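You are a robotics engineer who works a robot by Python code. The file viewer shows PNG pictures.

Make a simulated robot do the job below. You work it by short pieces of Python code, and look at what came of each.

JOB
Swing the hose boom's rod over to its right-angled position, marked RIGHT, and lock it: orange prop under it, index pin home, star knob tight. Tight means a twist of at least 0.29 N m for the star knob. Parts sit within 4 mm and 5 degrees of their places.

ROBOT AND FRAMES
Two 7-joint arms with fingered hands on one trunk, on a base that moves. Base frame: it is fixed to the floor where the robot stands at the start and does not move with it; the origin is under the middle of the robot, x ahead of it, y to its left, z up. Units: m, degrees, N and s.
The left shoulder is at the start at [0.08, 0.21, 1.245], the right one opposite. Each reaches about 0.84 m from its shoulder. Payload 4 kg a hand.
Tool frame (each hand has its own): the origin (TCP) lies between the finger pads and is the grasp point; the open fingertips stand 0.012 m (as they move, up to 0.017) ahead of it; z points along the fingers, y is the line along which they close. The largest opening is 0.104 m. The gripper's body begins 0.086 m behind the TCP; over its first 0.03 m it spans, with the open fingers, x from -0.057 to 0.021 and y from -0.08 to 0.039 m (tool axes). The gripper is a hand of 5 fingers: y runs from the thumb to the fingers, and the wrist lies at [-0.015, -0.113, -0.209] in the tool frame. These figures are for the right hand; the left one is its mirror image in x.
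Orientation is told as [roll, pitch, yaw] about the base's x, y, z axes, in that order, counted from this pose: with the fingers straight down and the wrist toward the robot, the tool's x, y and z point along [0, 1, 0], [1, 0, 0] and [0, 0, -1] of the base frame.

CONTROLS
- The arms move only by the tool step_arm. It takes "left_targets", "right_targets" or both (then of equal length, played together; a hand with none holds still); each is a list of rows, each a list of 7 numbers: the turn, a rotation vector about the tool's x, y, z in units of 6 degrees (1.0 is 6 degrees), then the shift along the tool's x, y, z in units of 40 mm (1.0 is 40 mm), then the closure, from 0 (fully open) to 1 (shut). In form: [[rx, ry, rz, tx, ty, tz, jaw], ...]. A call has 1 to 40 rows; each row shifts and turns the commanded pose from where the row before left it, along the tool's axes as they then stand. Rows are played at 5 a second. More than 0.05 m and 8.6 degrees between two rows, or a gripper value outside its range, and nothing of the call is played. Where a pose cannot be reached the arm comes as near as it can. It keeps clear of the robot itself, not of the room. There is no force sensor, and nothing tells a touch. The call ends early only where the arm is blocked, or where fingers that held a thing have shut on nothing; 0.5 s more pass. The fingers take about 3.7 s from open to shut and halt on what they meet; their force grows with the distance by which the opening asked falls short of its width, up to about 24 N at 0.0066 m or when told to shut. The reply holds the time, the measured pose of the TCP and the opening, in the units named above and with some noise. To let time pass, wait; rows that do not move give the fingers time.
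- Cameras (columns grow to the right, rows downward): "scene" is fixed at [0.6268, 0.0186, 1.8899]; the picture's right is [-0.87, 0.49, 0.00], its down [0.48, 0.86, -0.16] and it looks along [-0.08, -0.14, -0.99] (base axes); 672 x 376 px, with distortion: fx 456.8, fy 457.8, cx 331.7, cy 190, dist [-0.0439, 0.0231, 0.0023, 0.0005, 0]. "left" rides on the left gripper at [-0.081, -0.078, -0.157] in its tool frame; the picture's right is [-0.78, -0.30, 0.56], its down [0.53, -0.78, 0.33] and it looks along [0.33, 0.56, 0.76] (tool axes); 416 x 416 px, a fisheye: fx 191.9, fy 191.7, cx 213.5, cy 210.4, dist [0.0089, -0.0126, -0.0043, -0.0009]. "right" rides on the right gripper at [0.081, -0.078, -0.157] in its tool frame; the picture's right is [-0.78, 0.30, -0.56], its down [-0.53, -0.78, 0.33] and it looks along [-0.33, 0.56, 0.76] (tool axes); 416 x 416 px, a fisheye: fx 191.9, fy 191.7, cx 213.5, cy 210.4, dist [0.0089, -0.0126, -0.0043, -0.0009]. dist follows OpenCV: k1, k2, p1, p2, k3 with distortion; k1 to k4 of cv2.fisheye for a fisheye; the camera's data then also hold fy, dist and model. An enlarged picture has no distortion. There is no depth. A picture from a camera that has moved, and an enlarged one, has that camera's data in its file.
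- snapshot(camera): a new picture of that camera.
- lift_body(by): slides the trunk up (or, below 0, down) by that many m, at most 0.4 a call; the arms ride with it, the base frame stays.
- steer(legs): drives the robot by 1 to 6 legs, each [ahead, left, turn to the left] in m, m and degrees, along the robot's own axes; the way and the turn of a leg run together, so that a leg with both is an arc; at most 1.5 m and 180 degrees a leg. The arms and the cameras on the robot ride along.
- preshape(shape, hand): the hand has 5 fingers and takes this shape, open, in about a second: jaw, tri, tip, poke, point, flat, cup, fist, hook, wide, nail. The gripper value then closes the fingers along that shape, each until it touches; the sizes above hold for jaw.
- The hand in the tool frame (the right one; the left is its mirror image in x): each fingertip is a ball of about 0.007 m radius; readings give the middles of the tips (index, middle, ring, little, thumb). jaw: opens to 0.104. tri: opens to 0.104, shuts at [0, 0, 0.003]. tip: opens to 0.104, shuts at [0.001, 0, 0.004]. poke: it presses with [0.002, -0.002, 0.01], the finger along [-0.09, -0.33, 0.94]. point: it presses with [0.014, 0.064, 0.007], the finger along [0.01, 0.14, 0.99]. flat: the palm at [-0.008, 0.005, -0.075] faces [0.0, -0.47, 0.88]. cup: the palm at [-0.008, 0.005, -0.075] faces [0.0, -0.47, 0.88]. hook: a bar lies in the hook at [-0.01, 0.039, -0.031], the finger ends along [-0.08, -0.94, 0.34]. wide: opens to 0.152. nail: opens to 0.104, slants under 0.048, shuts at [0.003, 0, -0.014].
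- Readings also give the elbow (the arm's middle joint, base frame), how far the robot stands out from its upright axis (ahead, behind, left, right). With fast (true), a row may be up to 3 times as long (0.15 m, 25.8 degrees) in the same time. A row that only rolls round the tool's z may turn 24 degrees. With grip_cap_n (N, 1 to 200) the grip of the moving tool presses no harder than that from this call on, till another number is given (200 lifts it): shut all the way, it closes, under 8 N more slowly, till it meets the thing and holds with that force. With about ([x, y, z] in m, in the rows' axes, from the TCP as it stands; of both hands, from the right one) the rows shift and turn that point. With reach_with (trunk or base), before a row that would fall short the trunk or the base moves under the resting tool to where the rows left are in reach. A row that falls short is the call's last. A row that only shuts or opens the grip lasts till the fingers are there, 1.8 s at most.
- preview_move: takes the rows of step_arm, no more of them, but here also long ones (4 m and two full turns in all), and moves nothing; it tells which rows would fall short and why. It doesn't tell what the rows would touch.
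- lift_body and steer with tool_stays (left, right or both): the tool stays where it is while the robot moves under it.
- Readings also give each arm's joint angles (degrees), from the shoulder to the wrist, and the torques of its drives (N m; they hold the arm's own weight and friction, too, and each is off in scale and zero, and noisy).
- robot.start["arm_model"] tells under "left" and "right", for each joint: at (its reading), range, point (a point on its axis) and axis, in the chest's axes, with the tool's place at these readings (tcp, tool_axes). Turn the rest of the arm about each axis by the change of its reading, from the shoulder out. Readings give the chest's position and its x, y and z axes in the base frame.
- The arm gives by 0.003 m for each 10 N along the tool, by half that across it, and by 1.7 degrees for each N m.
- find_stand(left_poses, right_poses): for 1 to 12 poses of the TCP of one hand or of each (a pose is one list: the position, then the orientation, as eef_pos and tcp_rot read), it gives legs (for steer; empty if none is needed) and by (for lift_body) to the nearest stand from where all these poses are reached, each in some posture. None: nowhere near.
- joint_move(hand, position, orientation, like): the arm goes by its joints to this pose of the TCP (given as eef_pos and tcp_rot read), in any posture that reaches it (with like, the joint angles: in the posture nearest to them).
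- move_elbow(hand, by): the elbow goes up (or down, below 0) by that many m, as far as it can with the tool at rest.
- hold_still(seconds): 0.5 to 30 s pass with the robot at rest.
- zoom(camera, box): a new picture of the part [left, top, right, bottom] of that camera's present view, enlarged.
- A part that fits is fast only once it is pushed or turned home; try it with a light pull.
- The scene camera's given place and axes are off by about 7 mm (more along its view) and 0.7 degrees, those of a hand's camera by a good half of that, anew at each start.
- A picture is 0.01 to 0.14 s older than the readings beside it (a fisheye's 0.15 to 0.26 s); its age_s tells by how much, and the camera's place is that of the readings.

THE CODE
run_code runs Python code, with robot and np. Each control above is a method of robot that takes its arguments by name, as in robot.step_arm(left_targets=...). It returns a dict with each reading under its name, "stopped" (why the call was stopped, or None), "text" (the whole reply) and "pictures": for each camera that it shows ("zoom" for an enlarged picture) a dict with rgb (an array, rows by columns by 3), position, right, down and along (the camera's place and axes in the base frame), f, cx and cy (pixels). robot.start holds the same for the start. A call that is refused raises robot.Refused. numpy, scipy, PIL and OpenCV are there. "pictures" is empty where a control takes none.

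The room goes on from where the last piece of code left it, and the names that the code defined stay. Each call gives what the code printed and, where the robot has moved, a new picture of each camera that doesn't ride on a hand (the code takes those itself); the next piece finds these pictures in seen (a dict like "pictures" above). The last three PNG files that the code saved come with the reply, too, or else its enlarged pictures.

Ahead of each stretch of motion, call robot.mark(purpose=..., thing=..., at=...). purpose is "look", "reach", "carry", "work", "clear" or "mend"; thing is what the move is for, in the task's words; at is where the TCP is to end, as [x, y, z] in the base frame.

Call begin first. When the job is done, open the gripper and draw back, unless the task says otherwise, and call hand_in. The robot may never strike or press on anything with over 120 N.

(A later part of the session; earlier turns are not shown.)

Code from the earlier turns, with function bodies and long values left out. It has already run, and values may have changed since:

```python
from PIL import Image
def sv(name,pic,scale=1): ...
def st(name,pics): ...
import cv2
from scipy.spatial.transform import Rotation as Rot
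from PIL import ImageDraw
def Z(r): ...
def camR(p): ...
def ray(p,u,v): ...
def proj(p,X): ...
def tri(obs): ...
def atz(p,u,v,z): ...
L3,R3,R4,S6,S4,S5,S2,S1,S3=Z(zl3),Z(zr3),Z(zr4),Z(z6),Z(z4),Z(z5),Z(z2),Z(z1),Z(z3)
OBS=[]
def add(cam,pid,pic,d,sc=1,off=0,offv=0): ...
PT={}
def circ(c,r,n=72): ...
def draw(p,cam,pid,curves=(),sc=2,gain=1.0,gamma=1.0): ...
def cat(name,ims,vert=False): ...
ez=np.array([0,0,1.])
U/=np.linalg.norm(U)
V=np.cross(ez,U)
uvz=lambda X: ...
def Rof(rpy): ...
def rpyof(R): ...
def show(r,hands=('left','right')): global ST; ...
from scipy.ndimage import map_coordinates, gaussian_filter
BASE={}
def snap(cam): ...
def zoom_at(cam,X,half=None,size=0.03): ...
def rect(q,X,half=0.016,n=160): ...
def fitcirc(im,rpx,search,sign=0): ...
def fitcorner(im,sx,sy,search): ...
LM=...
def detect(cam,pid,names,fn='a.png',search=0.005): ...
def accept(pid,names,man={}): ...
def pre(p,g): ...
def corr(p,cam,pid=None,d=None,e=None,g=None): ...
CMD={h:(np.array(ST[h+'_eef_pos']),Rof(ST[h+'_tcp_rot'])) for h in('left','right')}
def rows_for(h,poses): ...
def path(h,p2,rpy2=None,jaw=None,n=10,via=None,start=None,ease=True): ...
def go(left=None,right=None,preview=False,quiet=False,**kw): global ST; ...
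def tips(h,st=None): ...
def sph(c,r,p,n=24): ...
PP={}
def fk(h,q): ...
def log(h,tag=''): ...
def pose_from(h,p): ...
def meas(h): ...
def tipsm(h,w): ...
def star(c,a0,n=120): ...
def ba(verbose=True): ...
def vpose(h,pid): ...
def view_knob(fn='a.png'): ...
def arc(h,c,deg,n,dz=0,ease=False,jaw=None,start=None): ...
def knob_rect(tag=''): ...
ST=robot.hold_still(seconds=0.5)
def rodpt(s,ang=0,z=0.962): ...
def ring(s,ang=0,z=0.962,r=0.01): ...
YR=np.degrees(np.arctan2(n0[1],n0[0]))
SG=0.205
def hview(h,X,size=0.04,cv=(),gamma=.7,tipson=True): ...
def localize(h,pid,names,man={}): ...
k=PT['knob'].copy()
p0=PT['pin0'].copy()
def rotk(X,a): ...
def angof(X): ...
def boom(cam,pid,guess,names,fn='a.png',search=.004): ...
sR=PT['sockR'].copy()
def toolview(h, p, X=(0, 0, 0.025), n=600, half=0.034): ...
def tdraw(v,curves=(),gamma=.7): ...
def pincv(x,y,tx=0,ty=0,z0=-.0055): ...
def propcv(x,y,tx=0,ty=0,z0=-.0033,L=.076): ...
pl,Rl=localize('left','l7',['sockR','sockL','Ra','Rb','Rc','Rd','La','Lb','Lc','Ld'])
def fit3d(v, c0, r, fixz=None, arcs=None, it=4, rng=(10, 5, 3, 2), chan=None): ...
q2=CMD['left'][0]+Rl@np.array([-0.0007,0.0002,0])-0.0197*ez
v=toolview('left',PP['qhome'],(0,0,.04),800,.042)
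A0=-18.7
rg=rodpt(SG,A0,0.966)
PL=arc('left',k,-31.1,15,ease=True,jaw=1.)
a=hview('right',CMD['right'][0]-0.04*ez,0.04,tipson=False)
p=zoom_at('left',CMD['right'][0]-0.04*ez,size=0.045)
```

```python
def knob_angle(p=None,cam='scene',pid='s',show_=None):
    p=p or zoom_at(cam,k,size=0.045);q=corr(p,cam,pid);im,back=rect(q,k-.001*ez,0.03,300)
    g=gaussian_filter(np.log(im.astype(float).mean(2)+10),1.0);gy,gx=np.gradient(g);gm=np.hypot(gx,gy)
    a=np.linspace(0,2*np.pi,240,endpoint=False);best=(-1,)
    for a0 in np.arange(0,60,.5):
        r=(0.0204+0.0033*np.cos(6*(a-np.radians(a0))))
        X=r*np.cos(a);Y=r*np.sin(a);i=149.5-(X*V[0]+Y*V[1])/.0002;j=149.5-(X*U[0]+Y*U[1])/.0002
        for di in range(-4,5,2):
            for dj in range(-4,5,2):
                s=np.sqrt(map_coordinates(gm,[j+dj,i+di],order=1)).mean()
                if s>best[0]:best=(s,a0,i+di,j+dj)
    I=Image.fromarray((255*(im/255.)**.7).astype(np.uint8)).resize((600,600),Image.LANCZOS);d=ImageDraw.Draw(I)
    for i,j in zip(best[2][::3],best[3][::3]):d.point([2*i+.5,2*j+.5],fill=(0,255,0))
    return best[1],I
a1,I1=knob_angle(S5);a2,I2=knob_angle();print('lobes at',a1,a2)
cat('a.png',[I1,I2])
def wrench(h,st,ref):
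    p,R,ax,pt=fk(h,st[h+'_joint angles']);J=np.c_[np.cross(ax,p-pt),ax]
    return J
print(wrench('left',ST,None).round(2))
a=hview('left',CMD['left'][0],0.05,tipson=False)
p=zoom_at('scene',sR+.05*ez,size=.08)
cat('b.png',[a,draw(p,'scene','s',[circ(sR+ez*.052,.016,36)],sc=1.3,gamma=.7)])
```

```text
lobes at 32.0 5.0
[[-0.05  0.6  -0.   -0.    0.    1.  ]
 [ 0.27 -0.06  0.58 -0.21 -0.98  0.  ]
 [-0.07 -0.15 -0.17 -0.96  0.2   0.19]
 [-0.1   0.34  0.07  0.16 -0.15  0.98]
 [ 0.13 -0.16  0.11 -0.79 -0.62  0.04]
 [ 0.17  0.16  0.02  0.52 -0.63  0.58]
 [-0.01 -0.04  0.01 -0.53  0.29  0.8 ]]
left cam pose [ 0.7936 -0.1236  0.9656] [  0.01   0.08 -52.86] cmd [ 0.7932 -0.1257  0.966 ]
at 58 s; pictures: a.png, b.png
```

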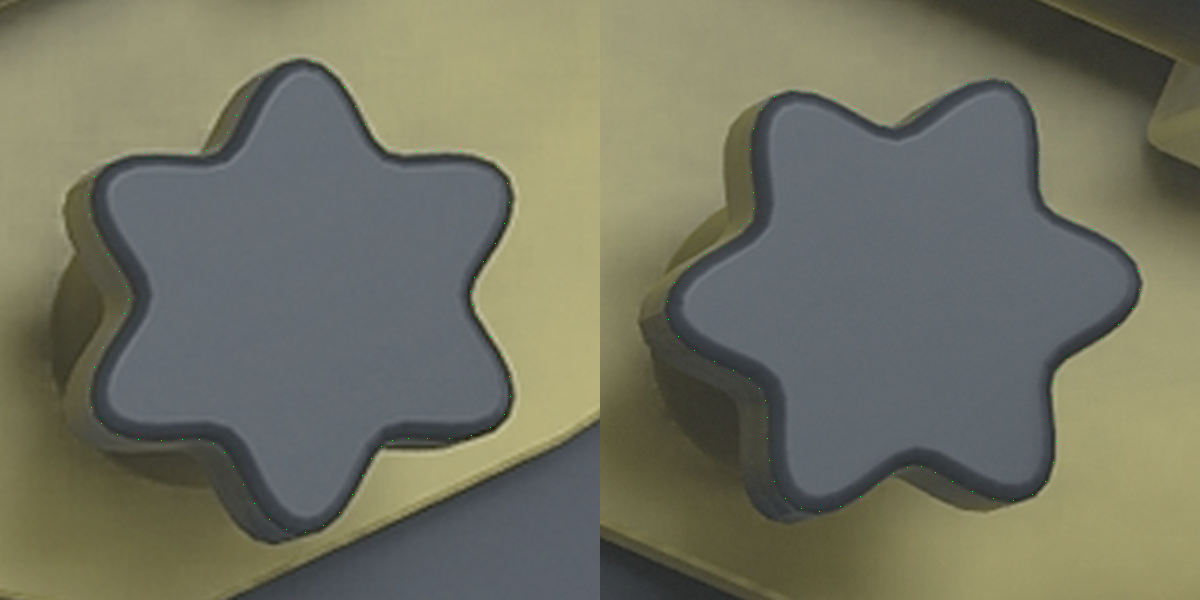

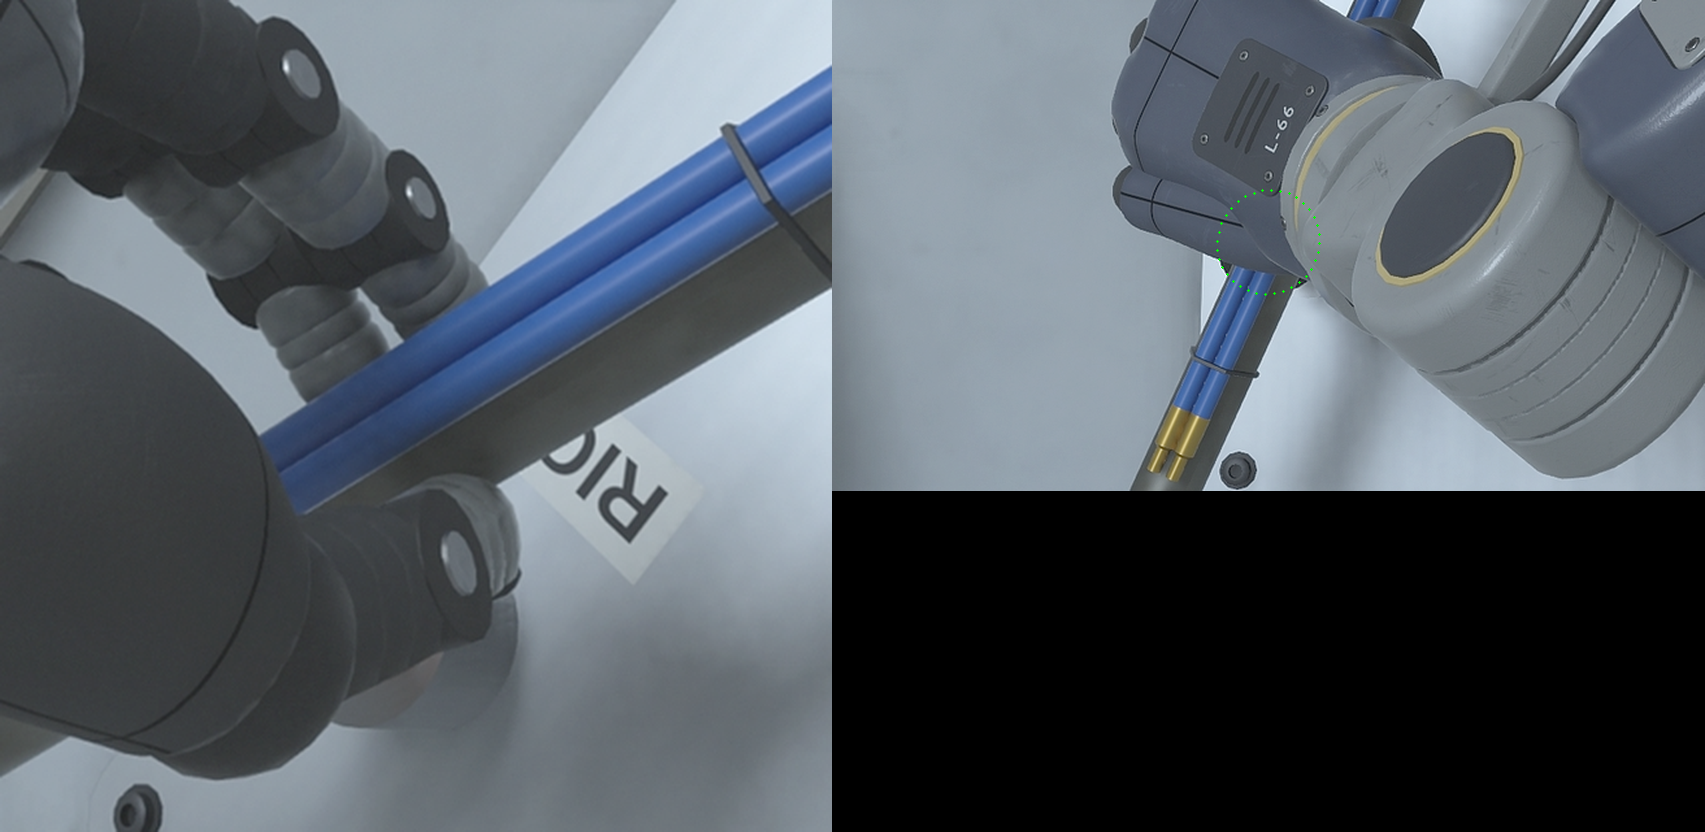

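```python
PL=arc('left',k,-1.35,3)
go(left=PL+PL[-1:],quiet=True);log('left','end')
boom('scene','s',-49.9,['c1','c2','c3','c4'],'b.png')
a=hview('right',CMD['right'][0]-0.04*ez,0.04,tipson=False);PP['pinB']=PP['lastright']
for n in('pin8','pin45','pin62','pinA','pinB'):
    v=toolview('right',PP[n],(0,0,.035),800,.038)
    print(n,'top',fit3d(v,[-.0003,.003,-.0045],.011,-.0045,arcs=[(10,180)],rng=(14,6,3,2)),'collar',fit3d(v,[-.0005,.002,.0245],.0087,.0245,arcs=[(170,310)],rng=(10,6,3,2)))
    if n in('pinA','pinB'): print('    hole',fit3d(v,[-.003,-.003,.07],.0067,rng=(25,10,4,2)))
cat('a.png',[tdraw(toolview('right',PP[n],(0,0,.06),800,.018)) for n in('pin45','pinB')])
p=zoom_at('scene',PT['holeR']+.02*ez,size=.06);cat('c.png',[draw(p,'scene','s',[circ(PT['holeR']+ez*.01,.0066,16)],sc=1.6,gamma=.7)])
```

```text
end cmd yaw -54.3 err [1.7 1.1 0.1] [ 0.   0.3 -0. ] w 0.0121 tau [-2.0, 14.65, -2.75, 0.23, 1.01, -0.48, 0.06] axz [1.   0.   0.19 0.98 0.04 0.58 0.8 ]
     tips [[-9.2, 11.9, 5.0], [7.8, 12.4, 3.5], [0.1, -16.8, 2.3]]
s mc1 [-0.1 -0.1] r 3.24 | s mc2 [-0.  0.] r 3.24 | s mc3 [ 0.  -0.5] r 3.24 | s mc4 [ 0.1 -0.4] r 3.24 | 
c1 [ 0.5935 -0.2604  0.9779] ang -49.95 dr 0.1
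c2 [ 0.6091 -0.2809  0.978 ] ang -49.88 dr -0.0
c3 [ 0.6817 -0.1944  0.9781] ang -50.22 dr 0.0
c4 [ 0.6973 -0.2152  0.9781] ang -50.10 dr 0.2
right cam pose [ 0.5384 -0.2539  1.0177] [ 0.    0.08 61.98] cmd [ 0.5368 -0.2568  1.0193]
pin8 top (array([-0.0007,  0.0033, -0.0045]), 0.62) collar (array([-0.0001,  0.0015,  0.0245]), 0.5)
pin45 top (array([-0.0014,  0.0032, -0.0045]), 0.64) collar (array([-0.0009,  0.0011,  0.0245]), 0.41)
pin62 top (array([-0.0002,  0.0028, -0.0045]), 0.85) collar (array([0.0004, 0.0015, 0.0245]), 0.28)
pinA top (array([-0.0006,  0.0031, -0.0045]), 0.88) collar (array([-0.0004,  0.0013,  0.0245]), 0.25)
    hole (array([-0.0226,  0.0176,  0.1302]), 0.25)
pinB top (array([-0.0006,  0.0031, -0.0045]), 1.11) collar (array([-0.0003,  0.0013,  0.0245]), 0.27)
    hole (array([-0.0202,  0.0183,  0.1305]), 0.21)
at 60 s; pictures: scene, b.png, a.png, c.png
```

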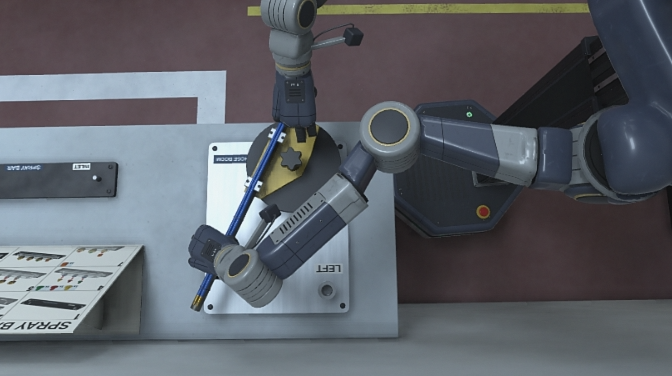

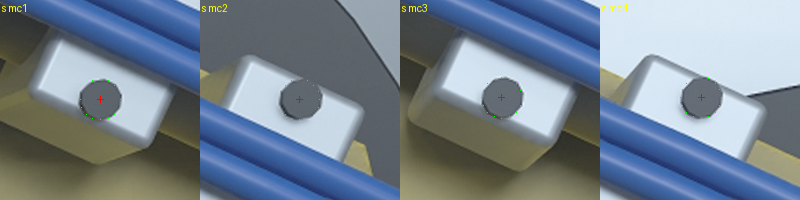

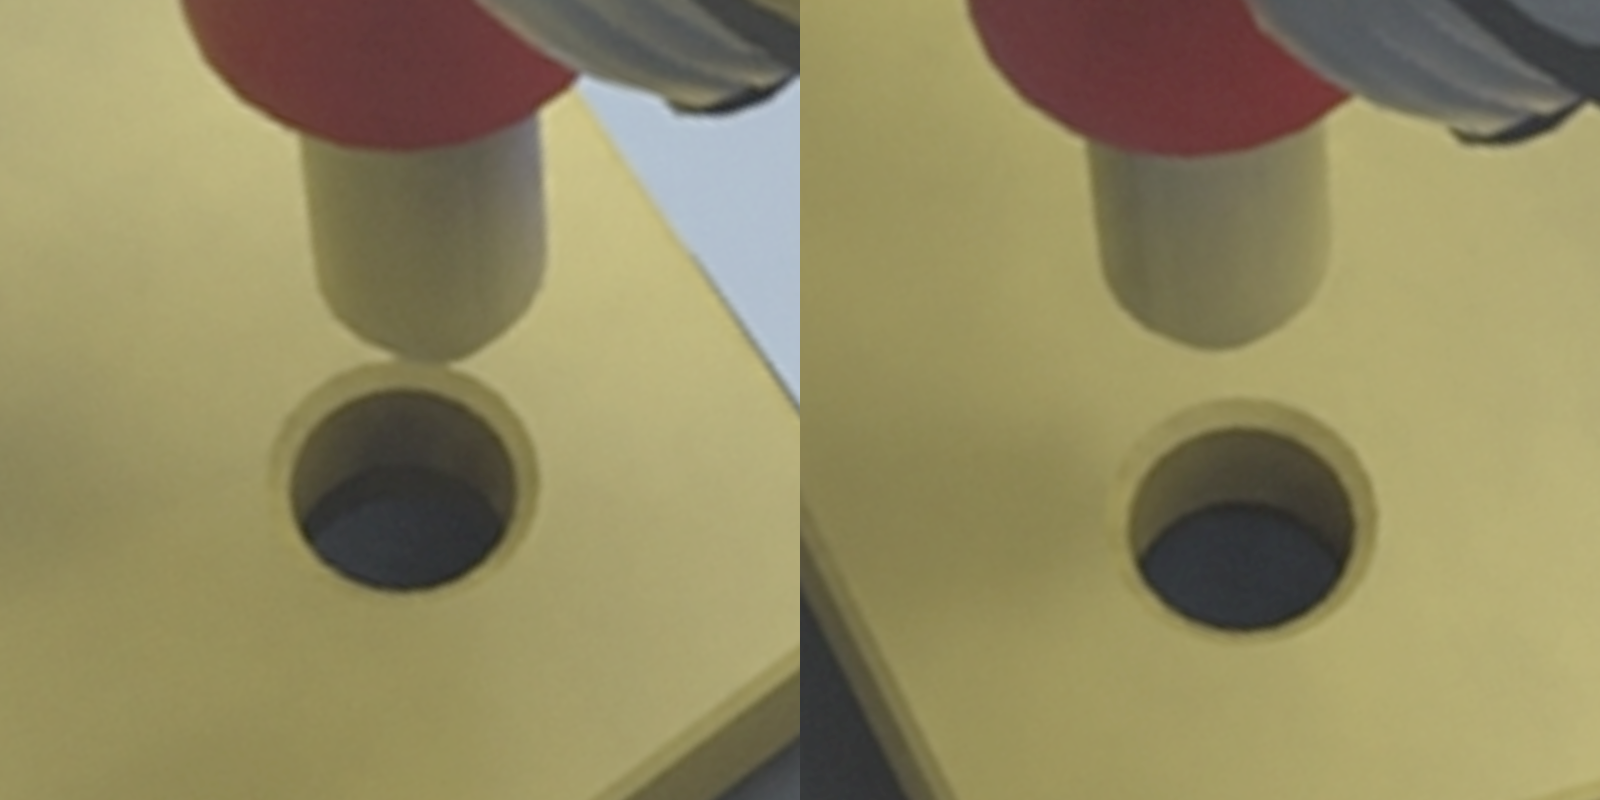

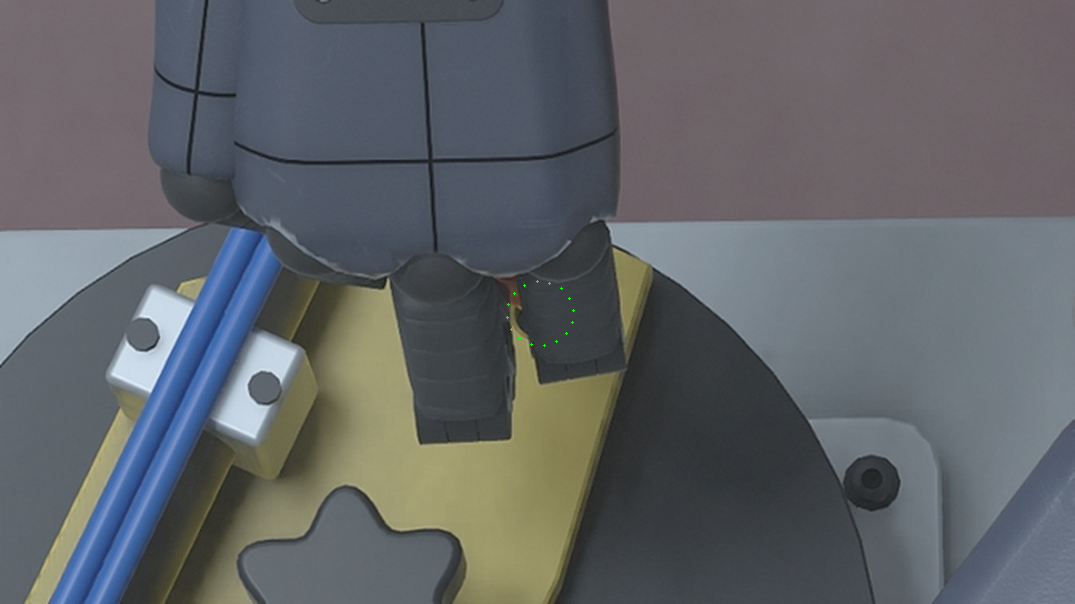

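```python
PP['pin0']=[o[2] for o in OBS if o[3]=='ri5'][0]
p5,R5=vpose('right','r5');t5=R5.T@(p0-p5);print('pin top in tool at r5',t5,'axis',R5.T@-ez)
ims=[];FIT={}
for n,z0 in(('pin0',t5[2]+.0015),('pin8',-.0045),('pin45',-.0045),('pinB',-.0045)):
    v=toolview('right',PP[n],(0,0,.035),800,.038)
    g0=[.0012,.002] if n=='pin0' else [-.0005,.003]
    tp=fit3d(v,g0+[z0],.011,z0,arcs=[(-5,190)],rng=(14,6,3,2))[0];cl=fit3d(v,[g0[0],.0015,z0+.029],.0087,z0+.029,arcs=[(170,310)],rng=(14,6,3,2))[0]
    cvs=[circ(tp,.011,40),circ(cl,.0087,30)];print(n,'top',tp,'collar',cl,'diff',(cl-tp)*1000);FIT[n]=[tp,cl]
    if n in('pin45','pinB'):
        ti=fit3d(v,[-.0015,.0005,.050],.005,.050,arcs=[(160,235),(305,380)],rng=(12,6,3,2))[0];cvs.append(circ(ti,.005,20));print('   tip',ti);FIT[n].append(ti)
    if n!='pin8':ims.append(tdraw(v,cvs).resize((660,660),Image.LANCZOS))
cat('a.png',ims)
LM['sFL']=('c',.0065,1);LM['sFR']=('c',.0065,1)
detect('right','r8',['sockL','La','Lb','Lc','Ld','sFL','sFR'],'b.png',search=.004)
pr,Rr=localize('right','r8',['sockL','La','Lb','Lc','Ld','sFL'])
v=toolview('right',PP['pinB'],(0,0,.06),800,.018)
zt=(Rr.T@(np.r_[PT['holeR'][:2],0.948]-pr));print('hole in tool by landmarks',zt,'by picture',atz(v,1242-800,519,zt[2]))
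```

```text
pin top in tool at r5 [ 0.0013  0.0016 -0.0051] axis [-0.0074 -0.0014  1.    ]
pin0 top [ 0.0012  0.0017 -0.0036] collar [0.0016 0.0012 0.0254] diff [ 0.4565 -0.5555 29.    ]
pin8 top [-0.0007  0.0033 -0.0045] collar [-0.0001  0.0015  0.0245] diff [ 0.568 -1.77  29.   ]
pin45 top [-0.0014  0.0032 -0.0045] collar [-0.0008  0.0011  0.0245] diff [ 0.5672 -2.0639 29.    ]
   tip [-0.0022  0.0006  0.05  ]
pinB top [-0.0005  0.0031 -0.0045] collar [-0.0003  0.0013  0.0245] diff [ 0.2059 -1.8249 29.    ]
   tip [-0.0021  0.0014  0.05  ]
r8 sockL [ 0.4 -0.2] r 18.89 | r8 La [ 0.6 -0.2] r 0.48 | r8 Lb [ 0.6 -0.2] r 0.48 | r8 Lc [ 0.6 -0. ] r 0.48 | r8 Ld [0.7 0.1] r 0.48 | r8 sFL [ 0.3 -0.1] r 6.26 | r8 sFR [-1.9  1.2] r 6.26 | 
r8 pose [ 0.5382 -0.2538  1.0176] [ 0.07  0.09 62.02] cmd [ 0.5368 -0.2568  1.0193] [ 0.  0. 62.] res {'sockL': 0.3, 'La': 0.2, 'Lb': 0.3, 'Lc': 0.2, 'Ld': 0.4, 'sFL': 0.1}
hole in tool by landmarks [-0.0003 -0.0027  0.0696] by picture [-0.0005 -0.0023  0.0696]
at 60 s; pictures: a.png, b.png
```

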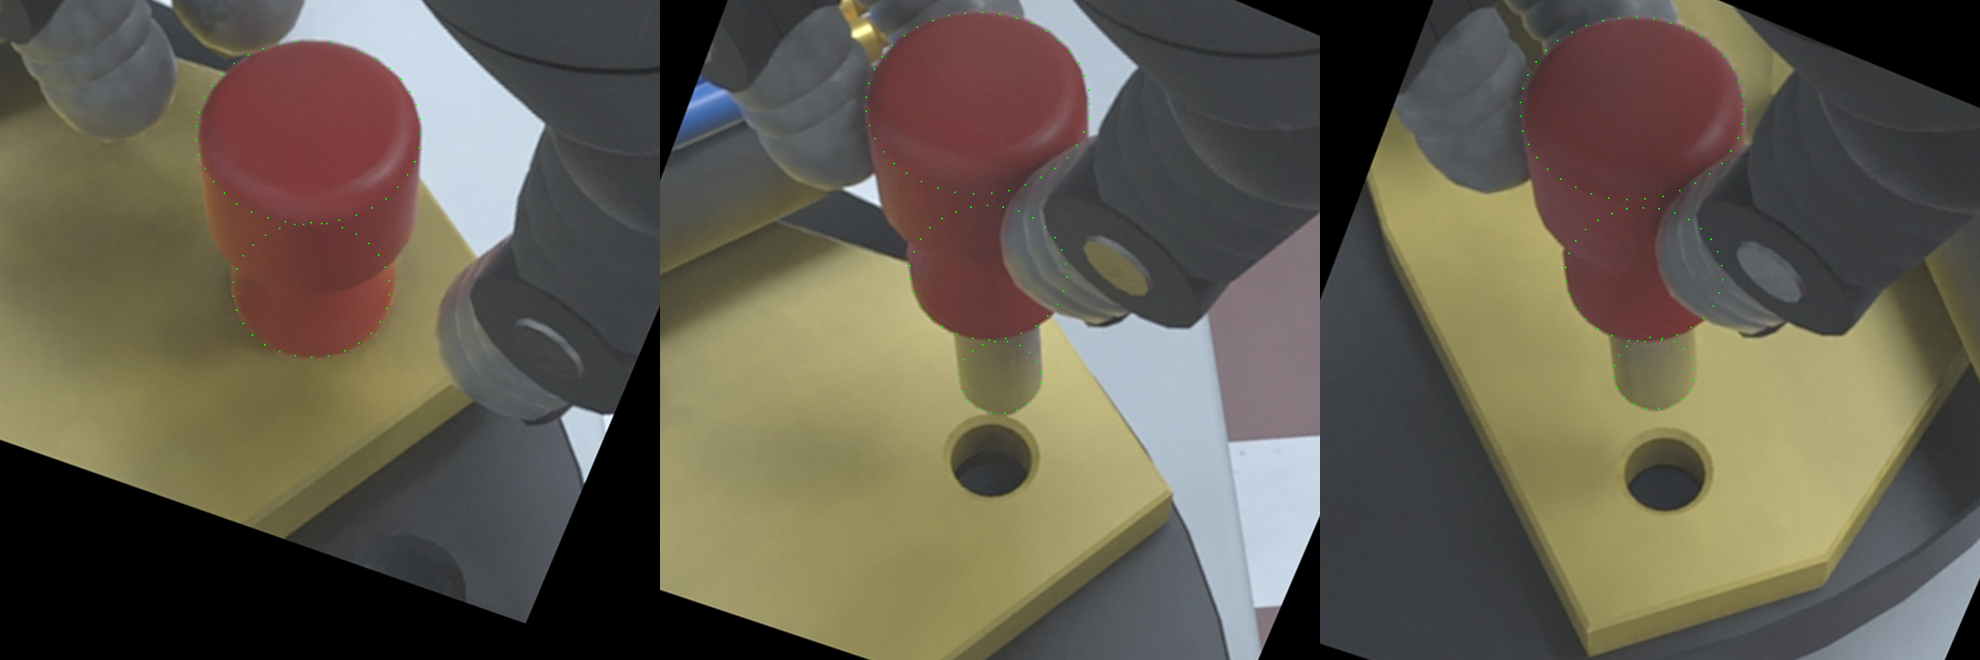

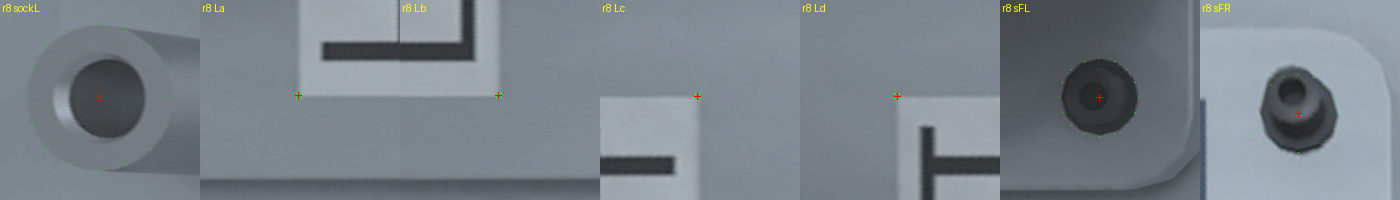

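```python
CMD['right']=(pr,Rr)
H=pr+Rr@np.array([-0.0004,-0.0025,0.0696]);tip=np.array([-0.0014,0.0007,0.048]);ax_=np.array([-0.016,-0.045,1]);ax_/=np.linalg.norm(ax_)
w=Rr@ax_;Q=Rot.from_rotvec(np.cross(w,-ez)).as_matrix();Rn=Q@Rr;print(rpyof(Rn))
pin_at=lambda h:H+h*ez-Rn@tip
robot.mark(purpose='carry',thing='index pin',at=[float(x) for x in pin_at(-0.0225)])
PR=path('right',pin_at(0.006),Rn,n=5)
go(right=PR+PR[-1:],quiet=True);log('right','mouth')
hview('right',CMD['right'][0]-0.03*ez,0.04,tipson=False);PP['pinC']=PP['lastright']
def pinfit(n,zh):
    v=toolview('right',PP[n],(0,0,.03),800,.036);z0=-.0045
    tp=fit3d(v,[-.0005,.003,z0],.011,z0,arcs=[(-5,190)],rng=(14,6,3,2))[0];cl=fit3d(v,[-.0005,.0015,z0+.029],.0087,z0+.029,arcs=[(170,310)],rng=(14,6,3,2))[0]
    print(n,'top',tp,'collar',cl,'diff',(cl-tp)*1000)
    return tdraw(v,[circ(tp,.011,40),circ(cl,.0087,30),circ(tip+ax_*zh,.0066,30)])
cat('a.png',[pinfit('pinC',0.006)])
```

```text
[ 0.9163 -2.5752 62.0013]
mouth cmd yaw 62.0 err [-0.1 -0.2  1.1] [-0.2  0.2  0.1] w 0.0193 tau [-0.67, 13.93, 5.59, 3.39, 0.47, 0.68, -0.07] axz [-1.    0.   -0.35  0.88  0.23 -0.39 -0.77]
     tips [[9.8, 15.9, 3.5], [-9.5, 15.6, 3.6], [1.4, -11.8, 0.4]]
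right cam pose [ 0.5358 -0.2593  1.0024] [ 0.69 -2.37 62.06] cmd [ 0.5354 -0.2585  1.0019]
pinC top [-0.0007  0.003  -0.0045] collar [-0.0002  0.0013  0.0245] diff [ 0.5669 -1.7484 29.    ]
at 61 s; pictures: scene, a.png
```

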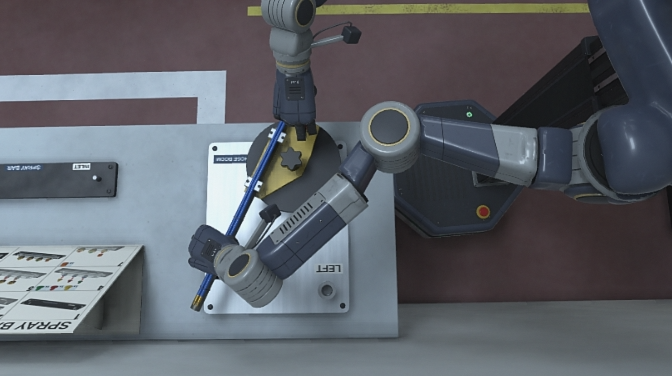

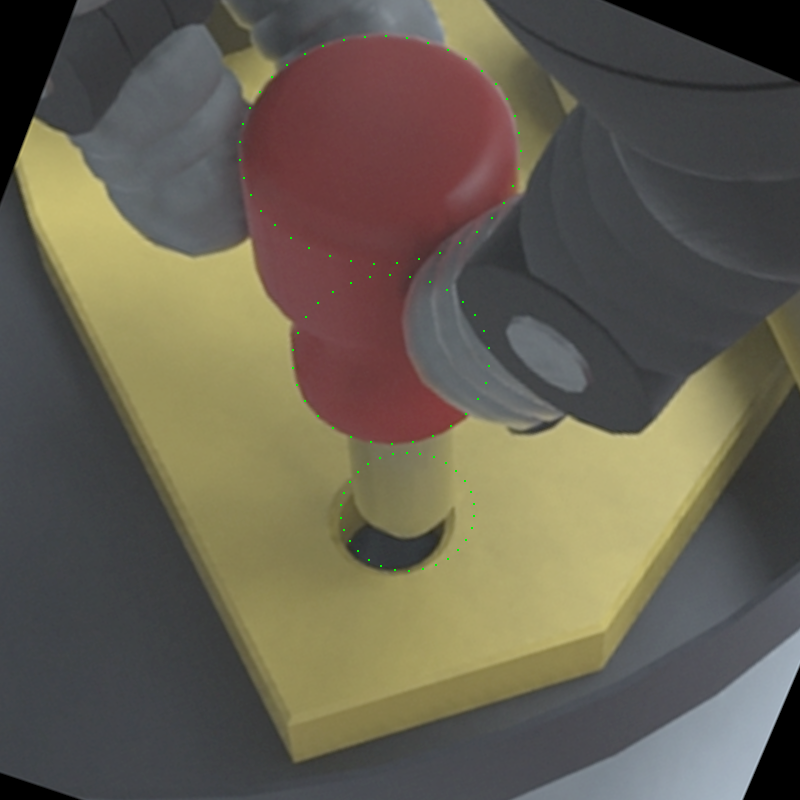

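```python
H=H+Rn@np.array([.0009,.0007,0])
robot.mark(purpose='work',thing='index pin',at=[float(x) for x in pin_at(-0.0245)])
PR=[(pin_at(h),Rn,1.) for h in(.0045,.002,-.001,-.004,-.007,-.010,-.013)]
go(right=PR+PR[-1:],quiet=True);log('right','in13')
hview('right',CMD['right'][0]-0.03*ez,0.04,tipson=False);PP['pinD']=PP['lastright']
cat('a.png',[pinfit('pinD',-0.013)])
```

```text
in13 cmd yaw 62.0 err [-1.  -1.7  0.5] [-0.3  0.2  0.1] w 0.0193 tau [0.19, 13.62, 4.94, 3.66, 0.43, 0.39, 0.02] axz [-1.    0.   -0.39  0.87  0.2  -0.4  -0.77]
     tips [[9.8, 15.9, 3.5], [-9.5, 15.6, 3.6], [1.4, -11.8, 0.4]]
right cam pose [ 0.5347 -0.258   0.9855] [ 0.53 -2.44 62.06] cmd [ 0.5349 -0.2575  0.983 ]
pinD top [-0.0007  0.0033 -0.0045] collar [-0.0007  0.0016  0.0245] diff [ 0.0506 -1.7357 29.    ]
at 63 s; pictures: scene, a.png
```

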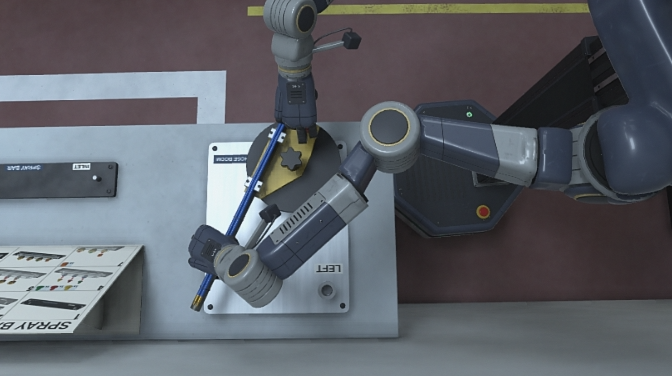

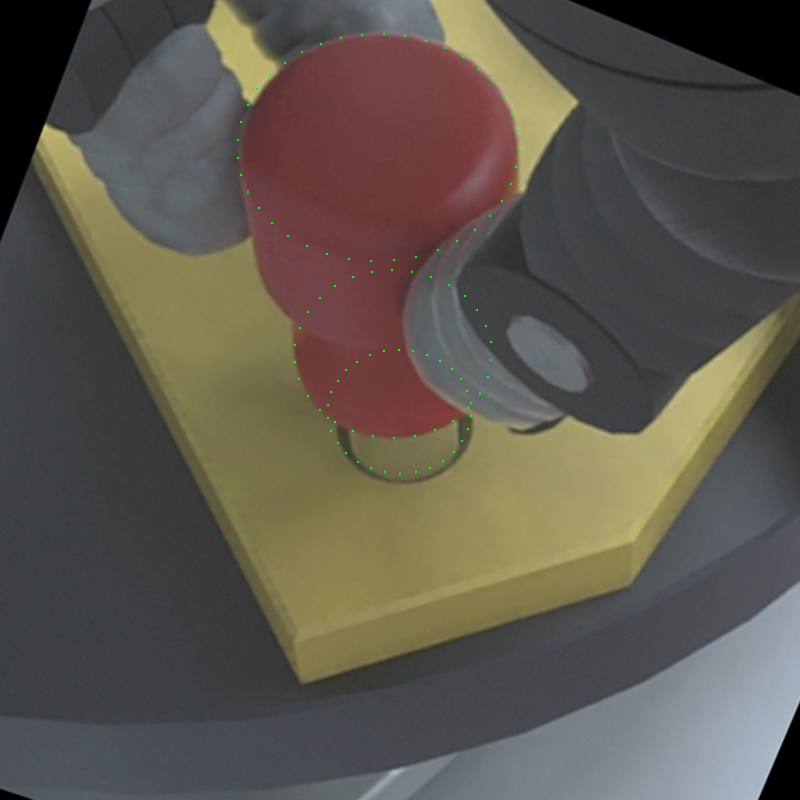

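```python
PR=[(pin_at(h),Rn,1.) for h in(-.0155,-.018,-.020)]
go(right=PR,quiet=True);log('right','in20')
if ST['right_eef_pos'][2]-CMD['right'][0][2]<0.004:
    PR=[(pin_at(h),Rn,1.) for h in(-.0225,-.0245,-.026)]
    go(right=PR+PR[-1:],quiet=True);log('right','in26')
hview('right',CMD['right'][0]-0.03*ez,0.04,tipson=False);PP['pinE']=PP['lastright']
cat('a.png',[pinfit('pinE',-0.0225)])
```

```text
in20 cmd yaw 62.0 err [-1.7 -0.7  0.8] [-0.2  0.2  0.1] w 0.0195 tau [-0.49, 14.24, 5.55, 3.42, 0.54, 0.29, -0.03] axz [-1.    0.   -0.4   0.87  0.19 -0.4  -0.77]
     tips [[9.8, 15.9, 3.5], [-7.9, 16.3, 2.4], [0.7, -12.8, 1.1]]
in26 cmd yaw 62.0 err [ 0.4 -0.4  3.2] [-0.2  0.2 -0. ] w 0.0196 tau [-0.5, 12.22, 4.21, 2.8, 0.31, 0.09, -0.08] axz [-1.    0.   -0.41  0.86  0.18 -0.41 -0.77]
     tips [[9.8, 15.9, 3.5], [-7.9, 16.3, 2.4], [0.7, -12.8, 1.1]]
right cam pose [ 0.5355 -0.2592  0.973 ] [ 0.57 -2.48 61.91] cmd [ 0.5349 -0.2575  0.97  ]
pinE top [-0.0006  0.0035 -0.0045] collar [-0.0008  0.0017  0.0245] diff [-0.2839 -1.7685 29.    ]
at 65 s; pictures: scene, a.png
```

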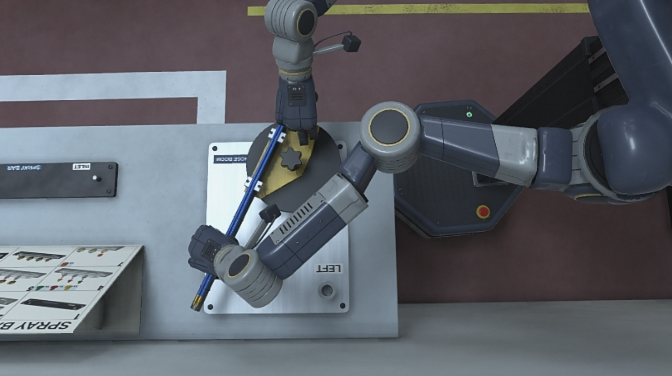

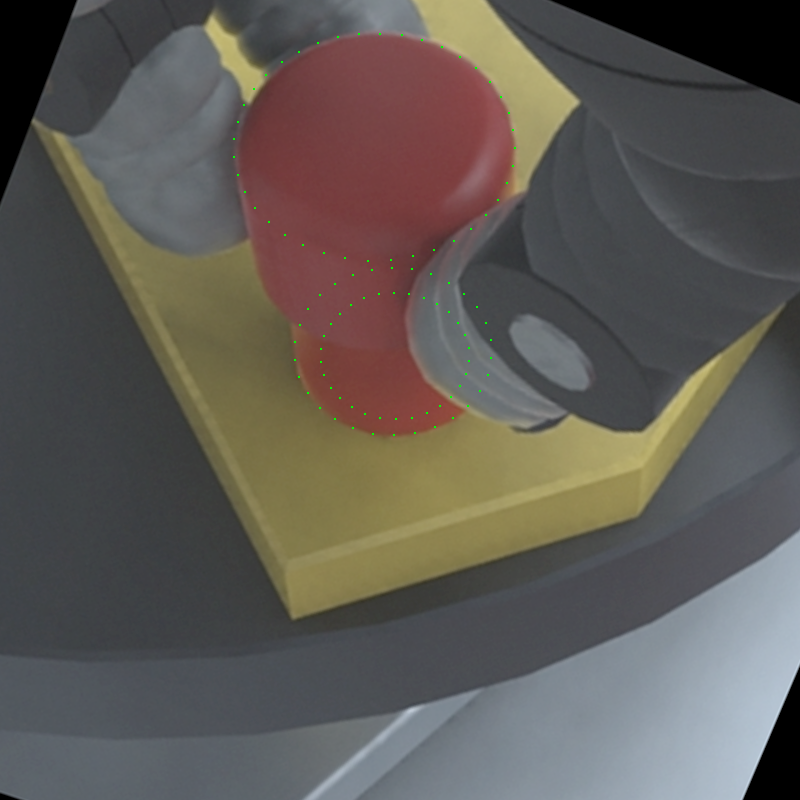

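```python
detect('right','r9',['sockL','La','Lb','Lc','Ld','sFL'],'b.png',search=.004)
pr9,Rr9=localize('right','r9',['sockL','La','Lb','Lc','Ld','sFL'])
for n,(p_,R_),g,xy in(('pin0',(p5,R5),[.0012,.0017,-.0036],p0),('pinE',(pr9,Rr9),[-.0006,.0035,-.0045],rotk(p0,-50))):
    v=toolview('right',PP[n],(0,0,.03),800,.036)
    tp=fit3d(v,g,.011,g[2],arcs=[(-5,190)],rng=(14,6,3,2))[0];cl=fit3d(v,[g[0],.0015,g[2]+.029],.0087,g[2]+.029,arcs=[(170,310)],rng=(14,6,3,2))[0]
    o=p_+R_@v['position']
    for nm,c in(('top',tp),('collar',cl)):
        d=p_+R_@c-o;s=np.dot(xy[:2]-o[:2],d[:2])/np.dot(d[:2],d[:2]);print(n,nm,o+s*d,xy)
ims=[]
for n,pid,a in(('pin0','r5',0),('pinE','r9',-50)):
    q=corr(PP[n],'right',pid);N=600;g=(np.arange(N)-(N-1)/2)*.0001;A,B=np.meshgrid(g,g)
    P=np.r_[p0[:2],.948]+np.c_[A.ravel(),-B.ravel(),0*A.ravel()];P=k+Rot.from_euler('z',a,degrees=True).apply(P-k)
    m=proj(q,P).reshape(N,N,2).astype(np.float32);ims.append(Image.fromarray(cv2.remap(np.asarray(q['rgb']).astype(np.uint8),m[...,0],m[...,1],cv2.INTER_CUBIC)))
cat('a.png',ims)
```

```text
r9 sockL [ 2.1 -1.1] r 18.89 | r9 La [ 2.1 -1. ] r 0.48 | r9 Lb [ 1.9 -1.1] r 0.48 | r9 Lc [ 2.  -1.2] r 0.48 | r9 Ld [ 2.1 -1. ] r 0.48 | r9 sFL [ 1.1 -1.7] r 6.26 | 
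r9 pose [ 0.5348 -0.2572  0.9725] [ 0.66 -2.42 62.  ] cmd [ 0.5349 -0.2575  0.97  ] [ 0.92 -2.58 62.  ] res {'sockL': 0.5, 'La': 0.4, 'Lb': 0.2, 'Lc': 0.3, 'Ld': 0.5, 'sFL': 0.3}
pin0 top [ 0.5951 -0.2877  0.9779] [ 0.5951 -0.2877  0.9793]
pin0 collar [ 0.5952 -0.2875  0.9476] [ 0.5951 -0.2877  0.9793]
pinE top [ 0.5362 -0.2549  0.9781] [ 0.5368 -0.2563  0.9793]
pinE collar [ 0.5363 -0.2552  0.9486] [ 0.5368 -0.2563  0.9793]
at 65 s; pictures: b.png, a.png
```

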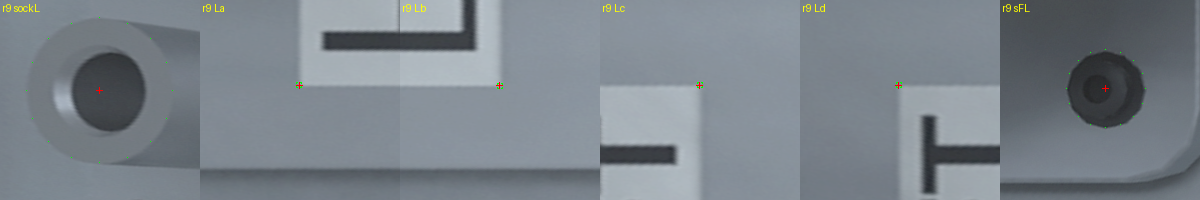

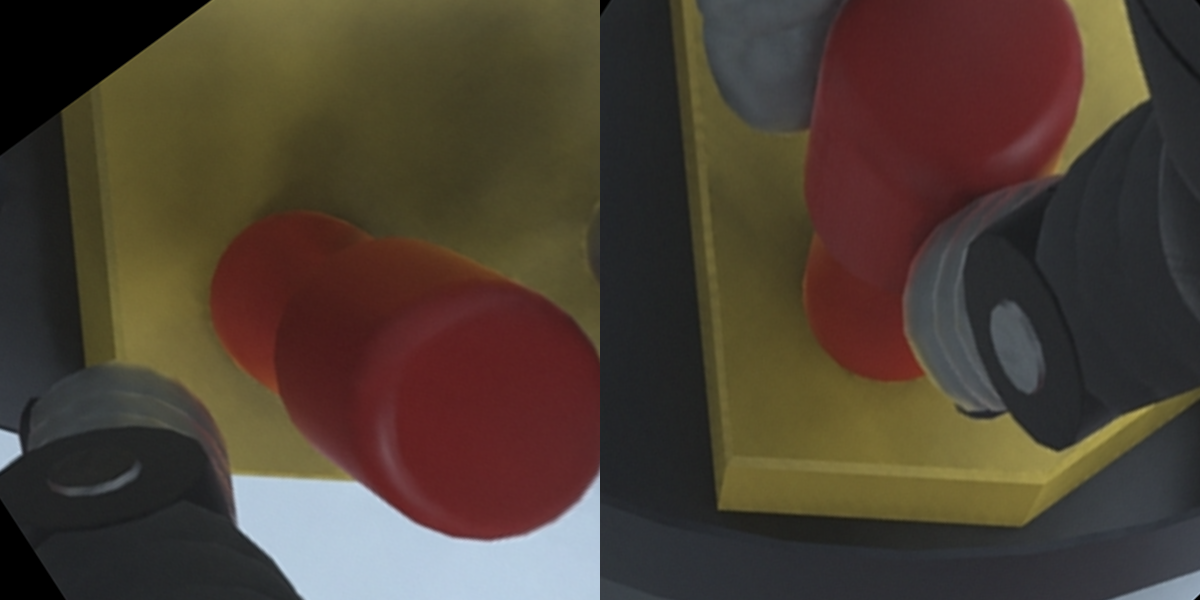

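```python
YK=95.;fK=np.array([np.cos(np.radians(YK)),np.sin(np.radians(YK)),0])
kg=k+0.0012*fK-0.003*ez
park=np.array([0.62,0.05,1.12])
PR=path('right',kg,[0,0,YK],0.64,17,via=[CMD['right'][0]+0.085*ez,kg+0.065*ez],start=(*CMD['right'],0.64))
PR=[(p,R,0.64-0.15*np.clip((i-4)/5,0,1)) for i,(p,R,j) in enumerate(PR)]
PL=path('left',park,[0,0,-10],0.55,17,via=[CMD['left'][0]+0.14*ez,CMD['left'][0]+0.15*ez],start=(*CMD['left'],0.55))
R_a=CMD['left'][1];rv=Rot.from_matrix(R_a.T@Rof([0,0,-10])).as_rotvec();sm=lambda s:s*s*(3-2*s)
PL=[(p,R_a@Rot.from_rotvec(rv*sm(np.clip((i-2)/14,0,1))).as_matrix(),j) for i,(p,R,j) in enumerate(PL)]
TT=arc('right',k,-135,18,start=PR[-1])
go(PL+PL[-1:]*18,PR+TT,preview=True)
robot.mark(purpose='clear',thing="hose boom's rod",at=[float(x) for x in park])
go([(*CMD['left'],0.55)],[(*CMD['right'],0.64)],quiet=True)
robot.mark(purpose='reach',thing='star knob',at=[float(x) for x in kg])
r_=go(PL+PL[-1:]*2,PR+PR[-1:]*2)
cat('a.png',[hview('right',kg,0.05,[circ(k-.001*ez,.024,36)]),knob_rect('pre')])
detect('right','r10',['La','Lb','Rc','Rd','sFL'],'b.png',search=.004)
pr,Rr=localize('right','r10',['La','Lb','Rc','Rd','sFL'])
```

```text
right hand would fall short: row 32, 33, 34, 35 (row 32: the arm would meet the other arm; short by 0.001 m and 7.0 degrees; the last pose is in reach with the trunk moved by -0.1 m; with reach_with the robot looks for a place from which the rows are in reach)
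left fingertips at the last pose, as now bent (base frame): [[0.629, 0.039, 1.116], [0.633, 0.058, 1.117], [0.62, 0.077, 1.186], [0.62, 0.089, 1.19], [0.602, 0.053, 1.117]]
right fingertips at the last pose, as now bent (base frame): [[0.618, -0.215, 0.99], [0.607, -0.228, 0.99], [0.58, -0.228, 1.059], [0.572, -0.236, 1.064], [0.59, -0.202, 0.992]]
t 71.0 stopped None base [0.0631, -0.0852, -24.0] chest [0.0664, -0.0872, 1.2441]
left [0.6197, 0.0508, 1.1212] [-0.2, -0.3, -10.4] w 0.0465 tri elbow [0.392, -0.1743, 1.2368] v=0.033
   q [-27.9, 90.2, 69.8, 112.9, -62.8, -94.7, -65.1] tau [-0.82, 9.96, -4.74, -0.69, 0.82, 0.31, 0.06]
   tips [[-0.0086, 0.0314, 0.0034], [0.0085, 0.0295, 0.0035], [0.0249, -0.0076, -0.0558], [0.0369, -0.0081, -0.0616], [0.0001, -0.0301, 0.002]]
right [0.5994, -0.2095, 0.9927] [0.1, 0.3, 95.0] w 0.0506 tri elbow [0.3298, -0.3967, 1.1836] v=-0.192
   q [-10.4, 79.7, -64.4, 28.3, 99.0, -87.9, -83.1] tau [-1.04, 17.95, 3.61, 3.17, 0.81, 0.06, -0.06]
   tips [[0.0088, 0.0336, 0.0041], [-0.0088, 0.0335, 0.0038], [-0.0243, -0.0071, -0.0556], [-0.0353, -0.0081, -0.0622], [-0.0002, -0.0341, 0.0031]]
   err left [-0.3  0.8  1.2] [-0.2 -0.3 -0.4]
   err right [-0.1 -1.3  0.8] [ 0.1  0.3 -0. ]
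right cam pose [ 0.5995 -0.2101  0.9918] [ 0.13  0.24 94.92] cmd [ 0.5995 -0.2082  0.9919]
cam pose [ 0.5995 -0.2101  0.9918] [ 0.13  0.24 94.92]
r10 La [ 1.  -2.3] r 0.48 | r10 Lb [ 1.  -2.4] r 0.48 | r10 Rc [-0.3 -1.8] r 0.48 | r10 Rd [-0.4 -1.9] r 0.48 | r10 sFL [ 1.7 -1.8] r 6.26 | 
r10 pose [ 0.5979 -0.2086  0.9931] [ 0.08  0.33 94.86] cmd [ 0.5995 -0.2082  0.9919] [ 0.  0. 95.] res {'La': 0.5, 'Lb': 0.0, 'Rc': 0.2, 'Rd': 0.2, 'sFL': 0.3}
at 71 s; pictures: scene, a.png, b.png
```

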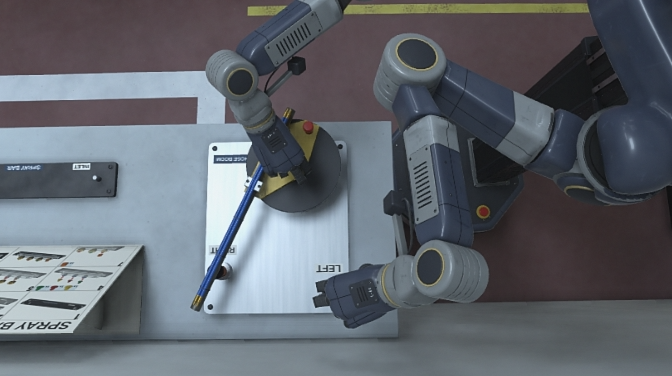

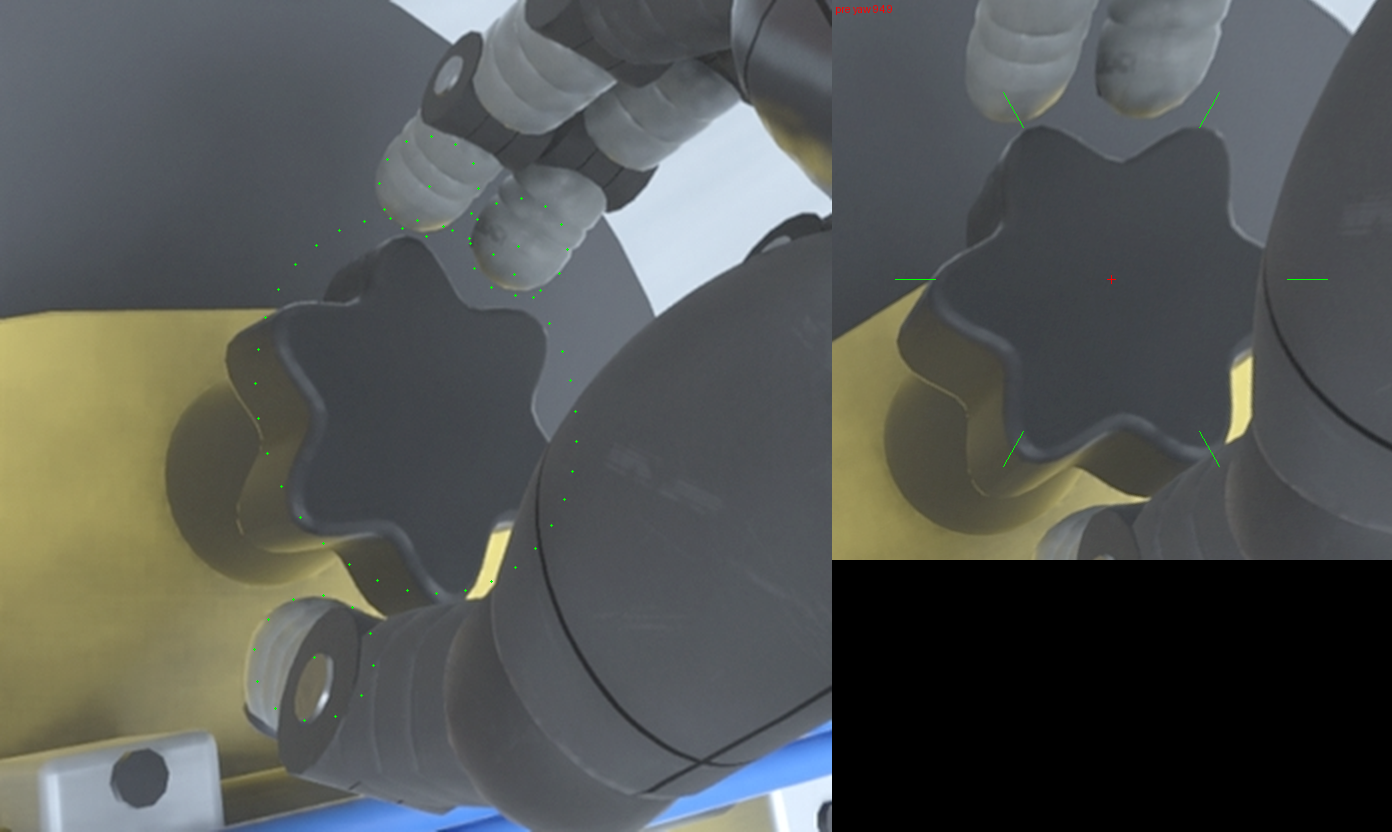

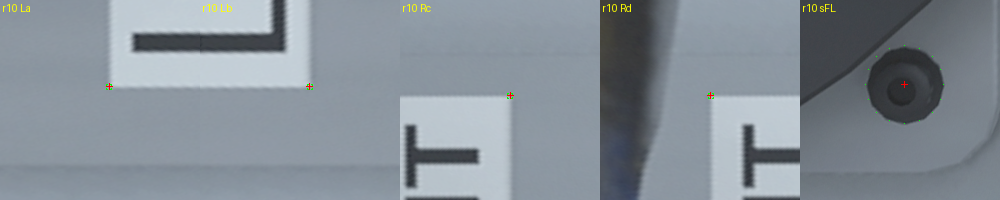

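```python
CMD['right']=(pr+[0.0003,0,0],Rr)
PR=path('right',kg,[0,0,YK],0.6,2)
go(right=PR+[(*PR[-1][:2],1.0)],quiet=True,grip_cap_n=200);log('right','grip');KR=[knob_rect('grip')]
robot.mark(purpose='work',thing='star knob',at=[float(x) for x in kg])
go(right=arc('right',k,-52,7),quiet=True);log('right','43');KR.append(knob_rect('43'))
if abs(ST['right_joint torques'][6])<0.25:
    go(right=arc('right',k,-25,5),quiet=True);log('right','18');KR.append(knob_rect('18'))
cat('a.png',KR)
```

```text
grip cmd yaw 95.0 err [1.1 0.2 0.8] [-0.2 -0.1 -0.1] w 0.035 tau [-0.43, 17.92, 3.2, 3.37, 0.86, -0.24, -0.05] axz [-1.    0.   -0.18  0.89  0.04 -0.6  -0.8 ]
     tips [[8.7, 25.7, 4.0], [-9.6, 25.6, 3.2], [1.6, -24.2, 2.7]]
cam pose [ 0.6004 -0.2093  0.9918] [-0.08 -0.09 94.96]
43 cmd yaw 43.0 err [ 0.   0.5 -0.4] [-0.1 -0.5  0.4] w 0.0335 tau [-0.72, 15.26, 5.07, 3.55, 0.55, 0.21, 0.1] axz [-1.    0.   -0.27  0.93  0.12 -0.12 -0.79]
     tips [[8.7, 25.7, 4.0], [-9.1, 25.9, 3.3], [0.1, -23.6, 2.9]]
cam pose [ 0.6016 -0.2085  0.9913] [-0.15 -0.63 43.37]
18 cmd yaw 18.0 err [ 0.2 -1.  -0.2] [ 0.1 -0.3  0.2] w 0.0333 tau [-0.85, 14.7, 5.17, 3.07, 0.02, 0.33, 0.07] axz [-1.    0.   -0.25  0.96  0.1   0.29 -0.79]
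     tips [[8.7, 25.7, 4.0], [-9.1, 25.9, 3.3], [0.8, -22.7, 2.8]]
cam pose [ 0.6007 -0.2097  0.9916] [ 0.04 -0.3  18.2 ]
at 76 s; pictures: scene, a.png
```

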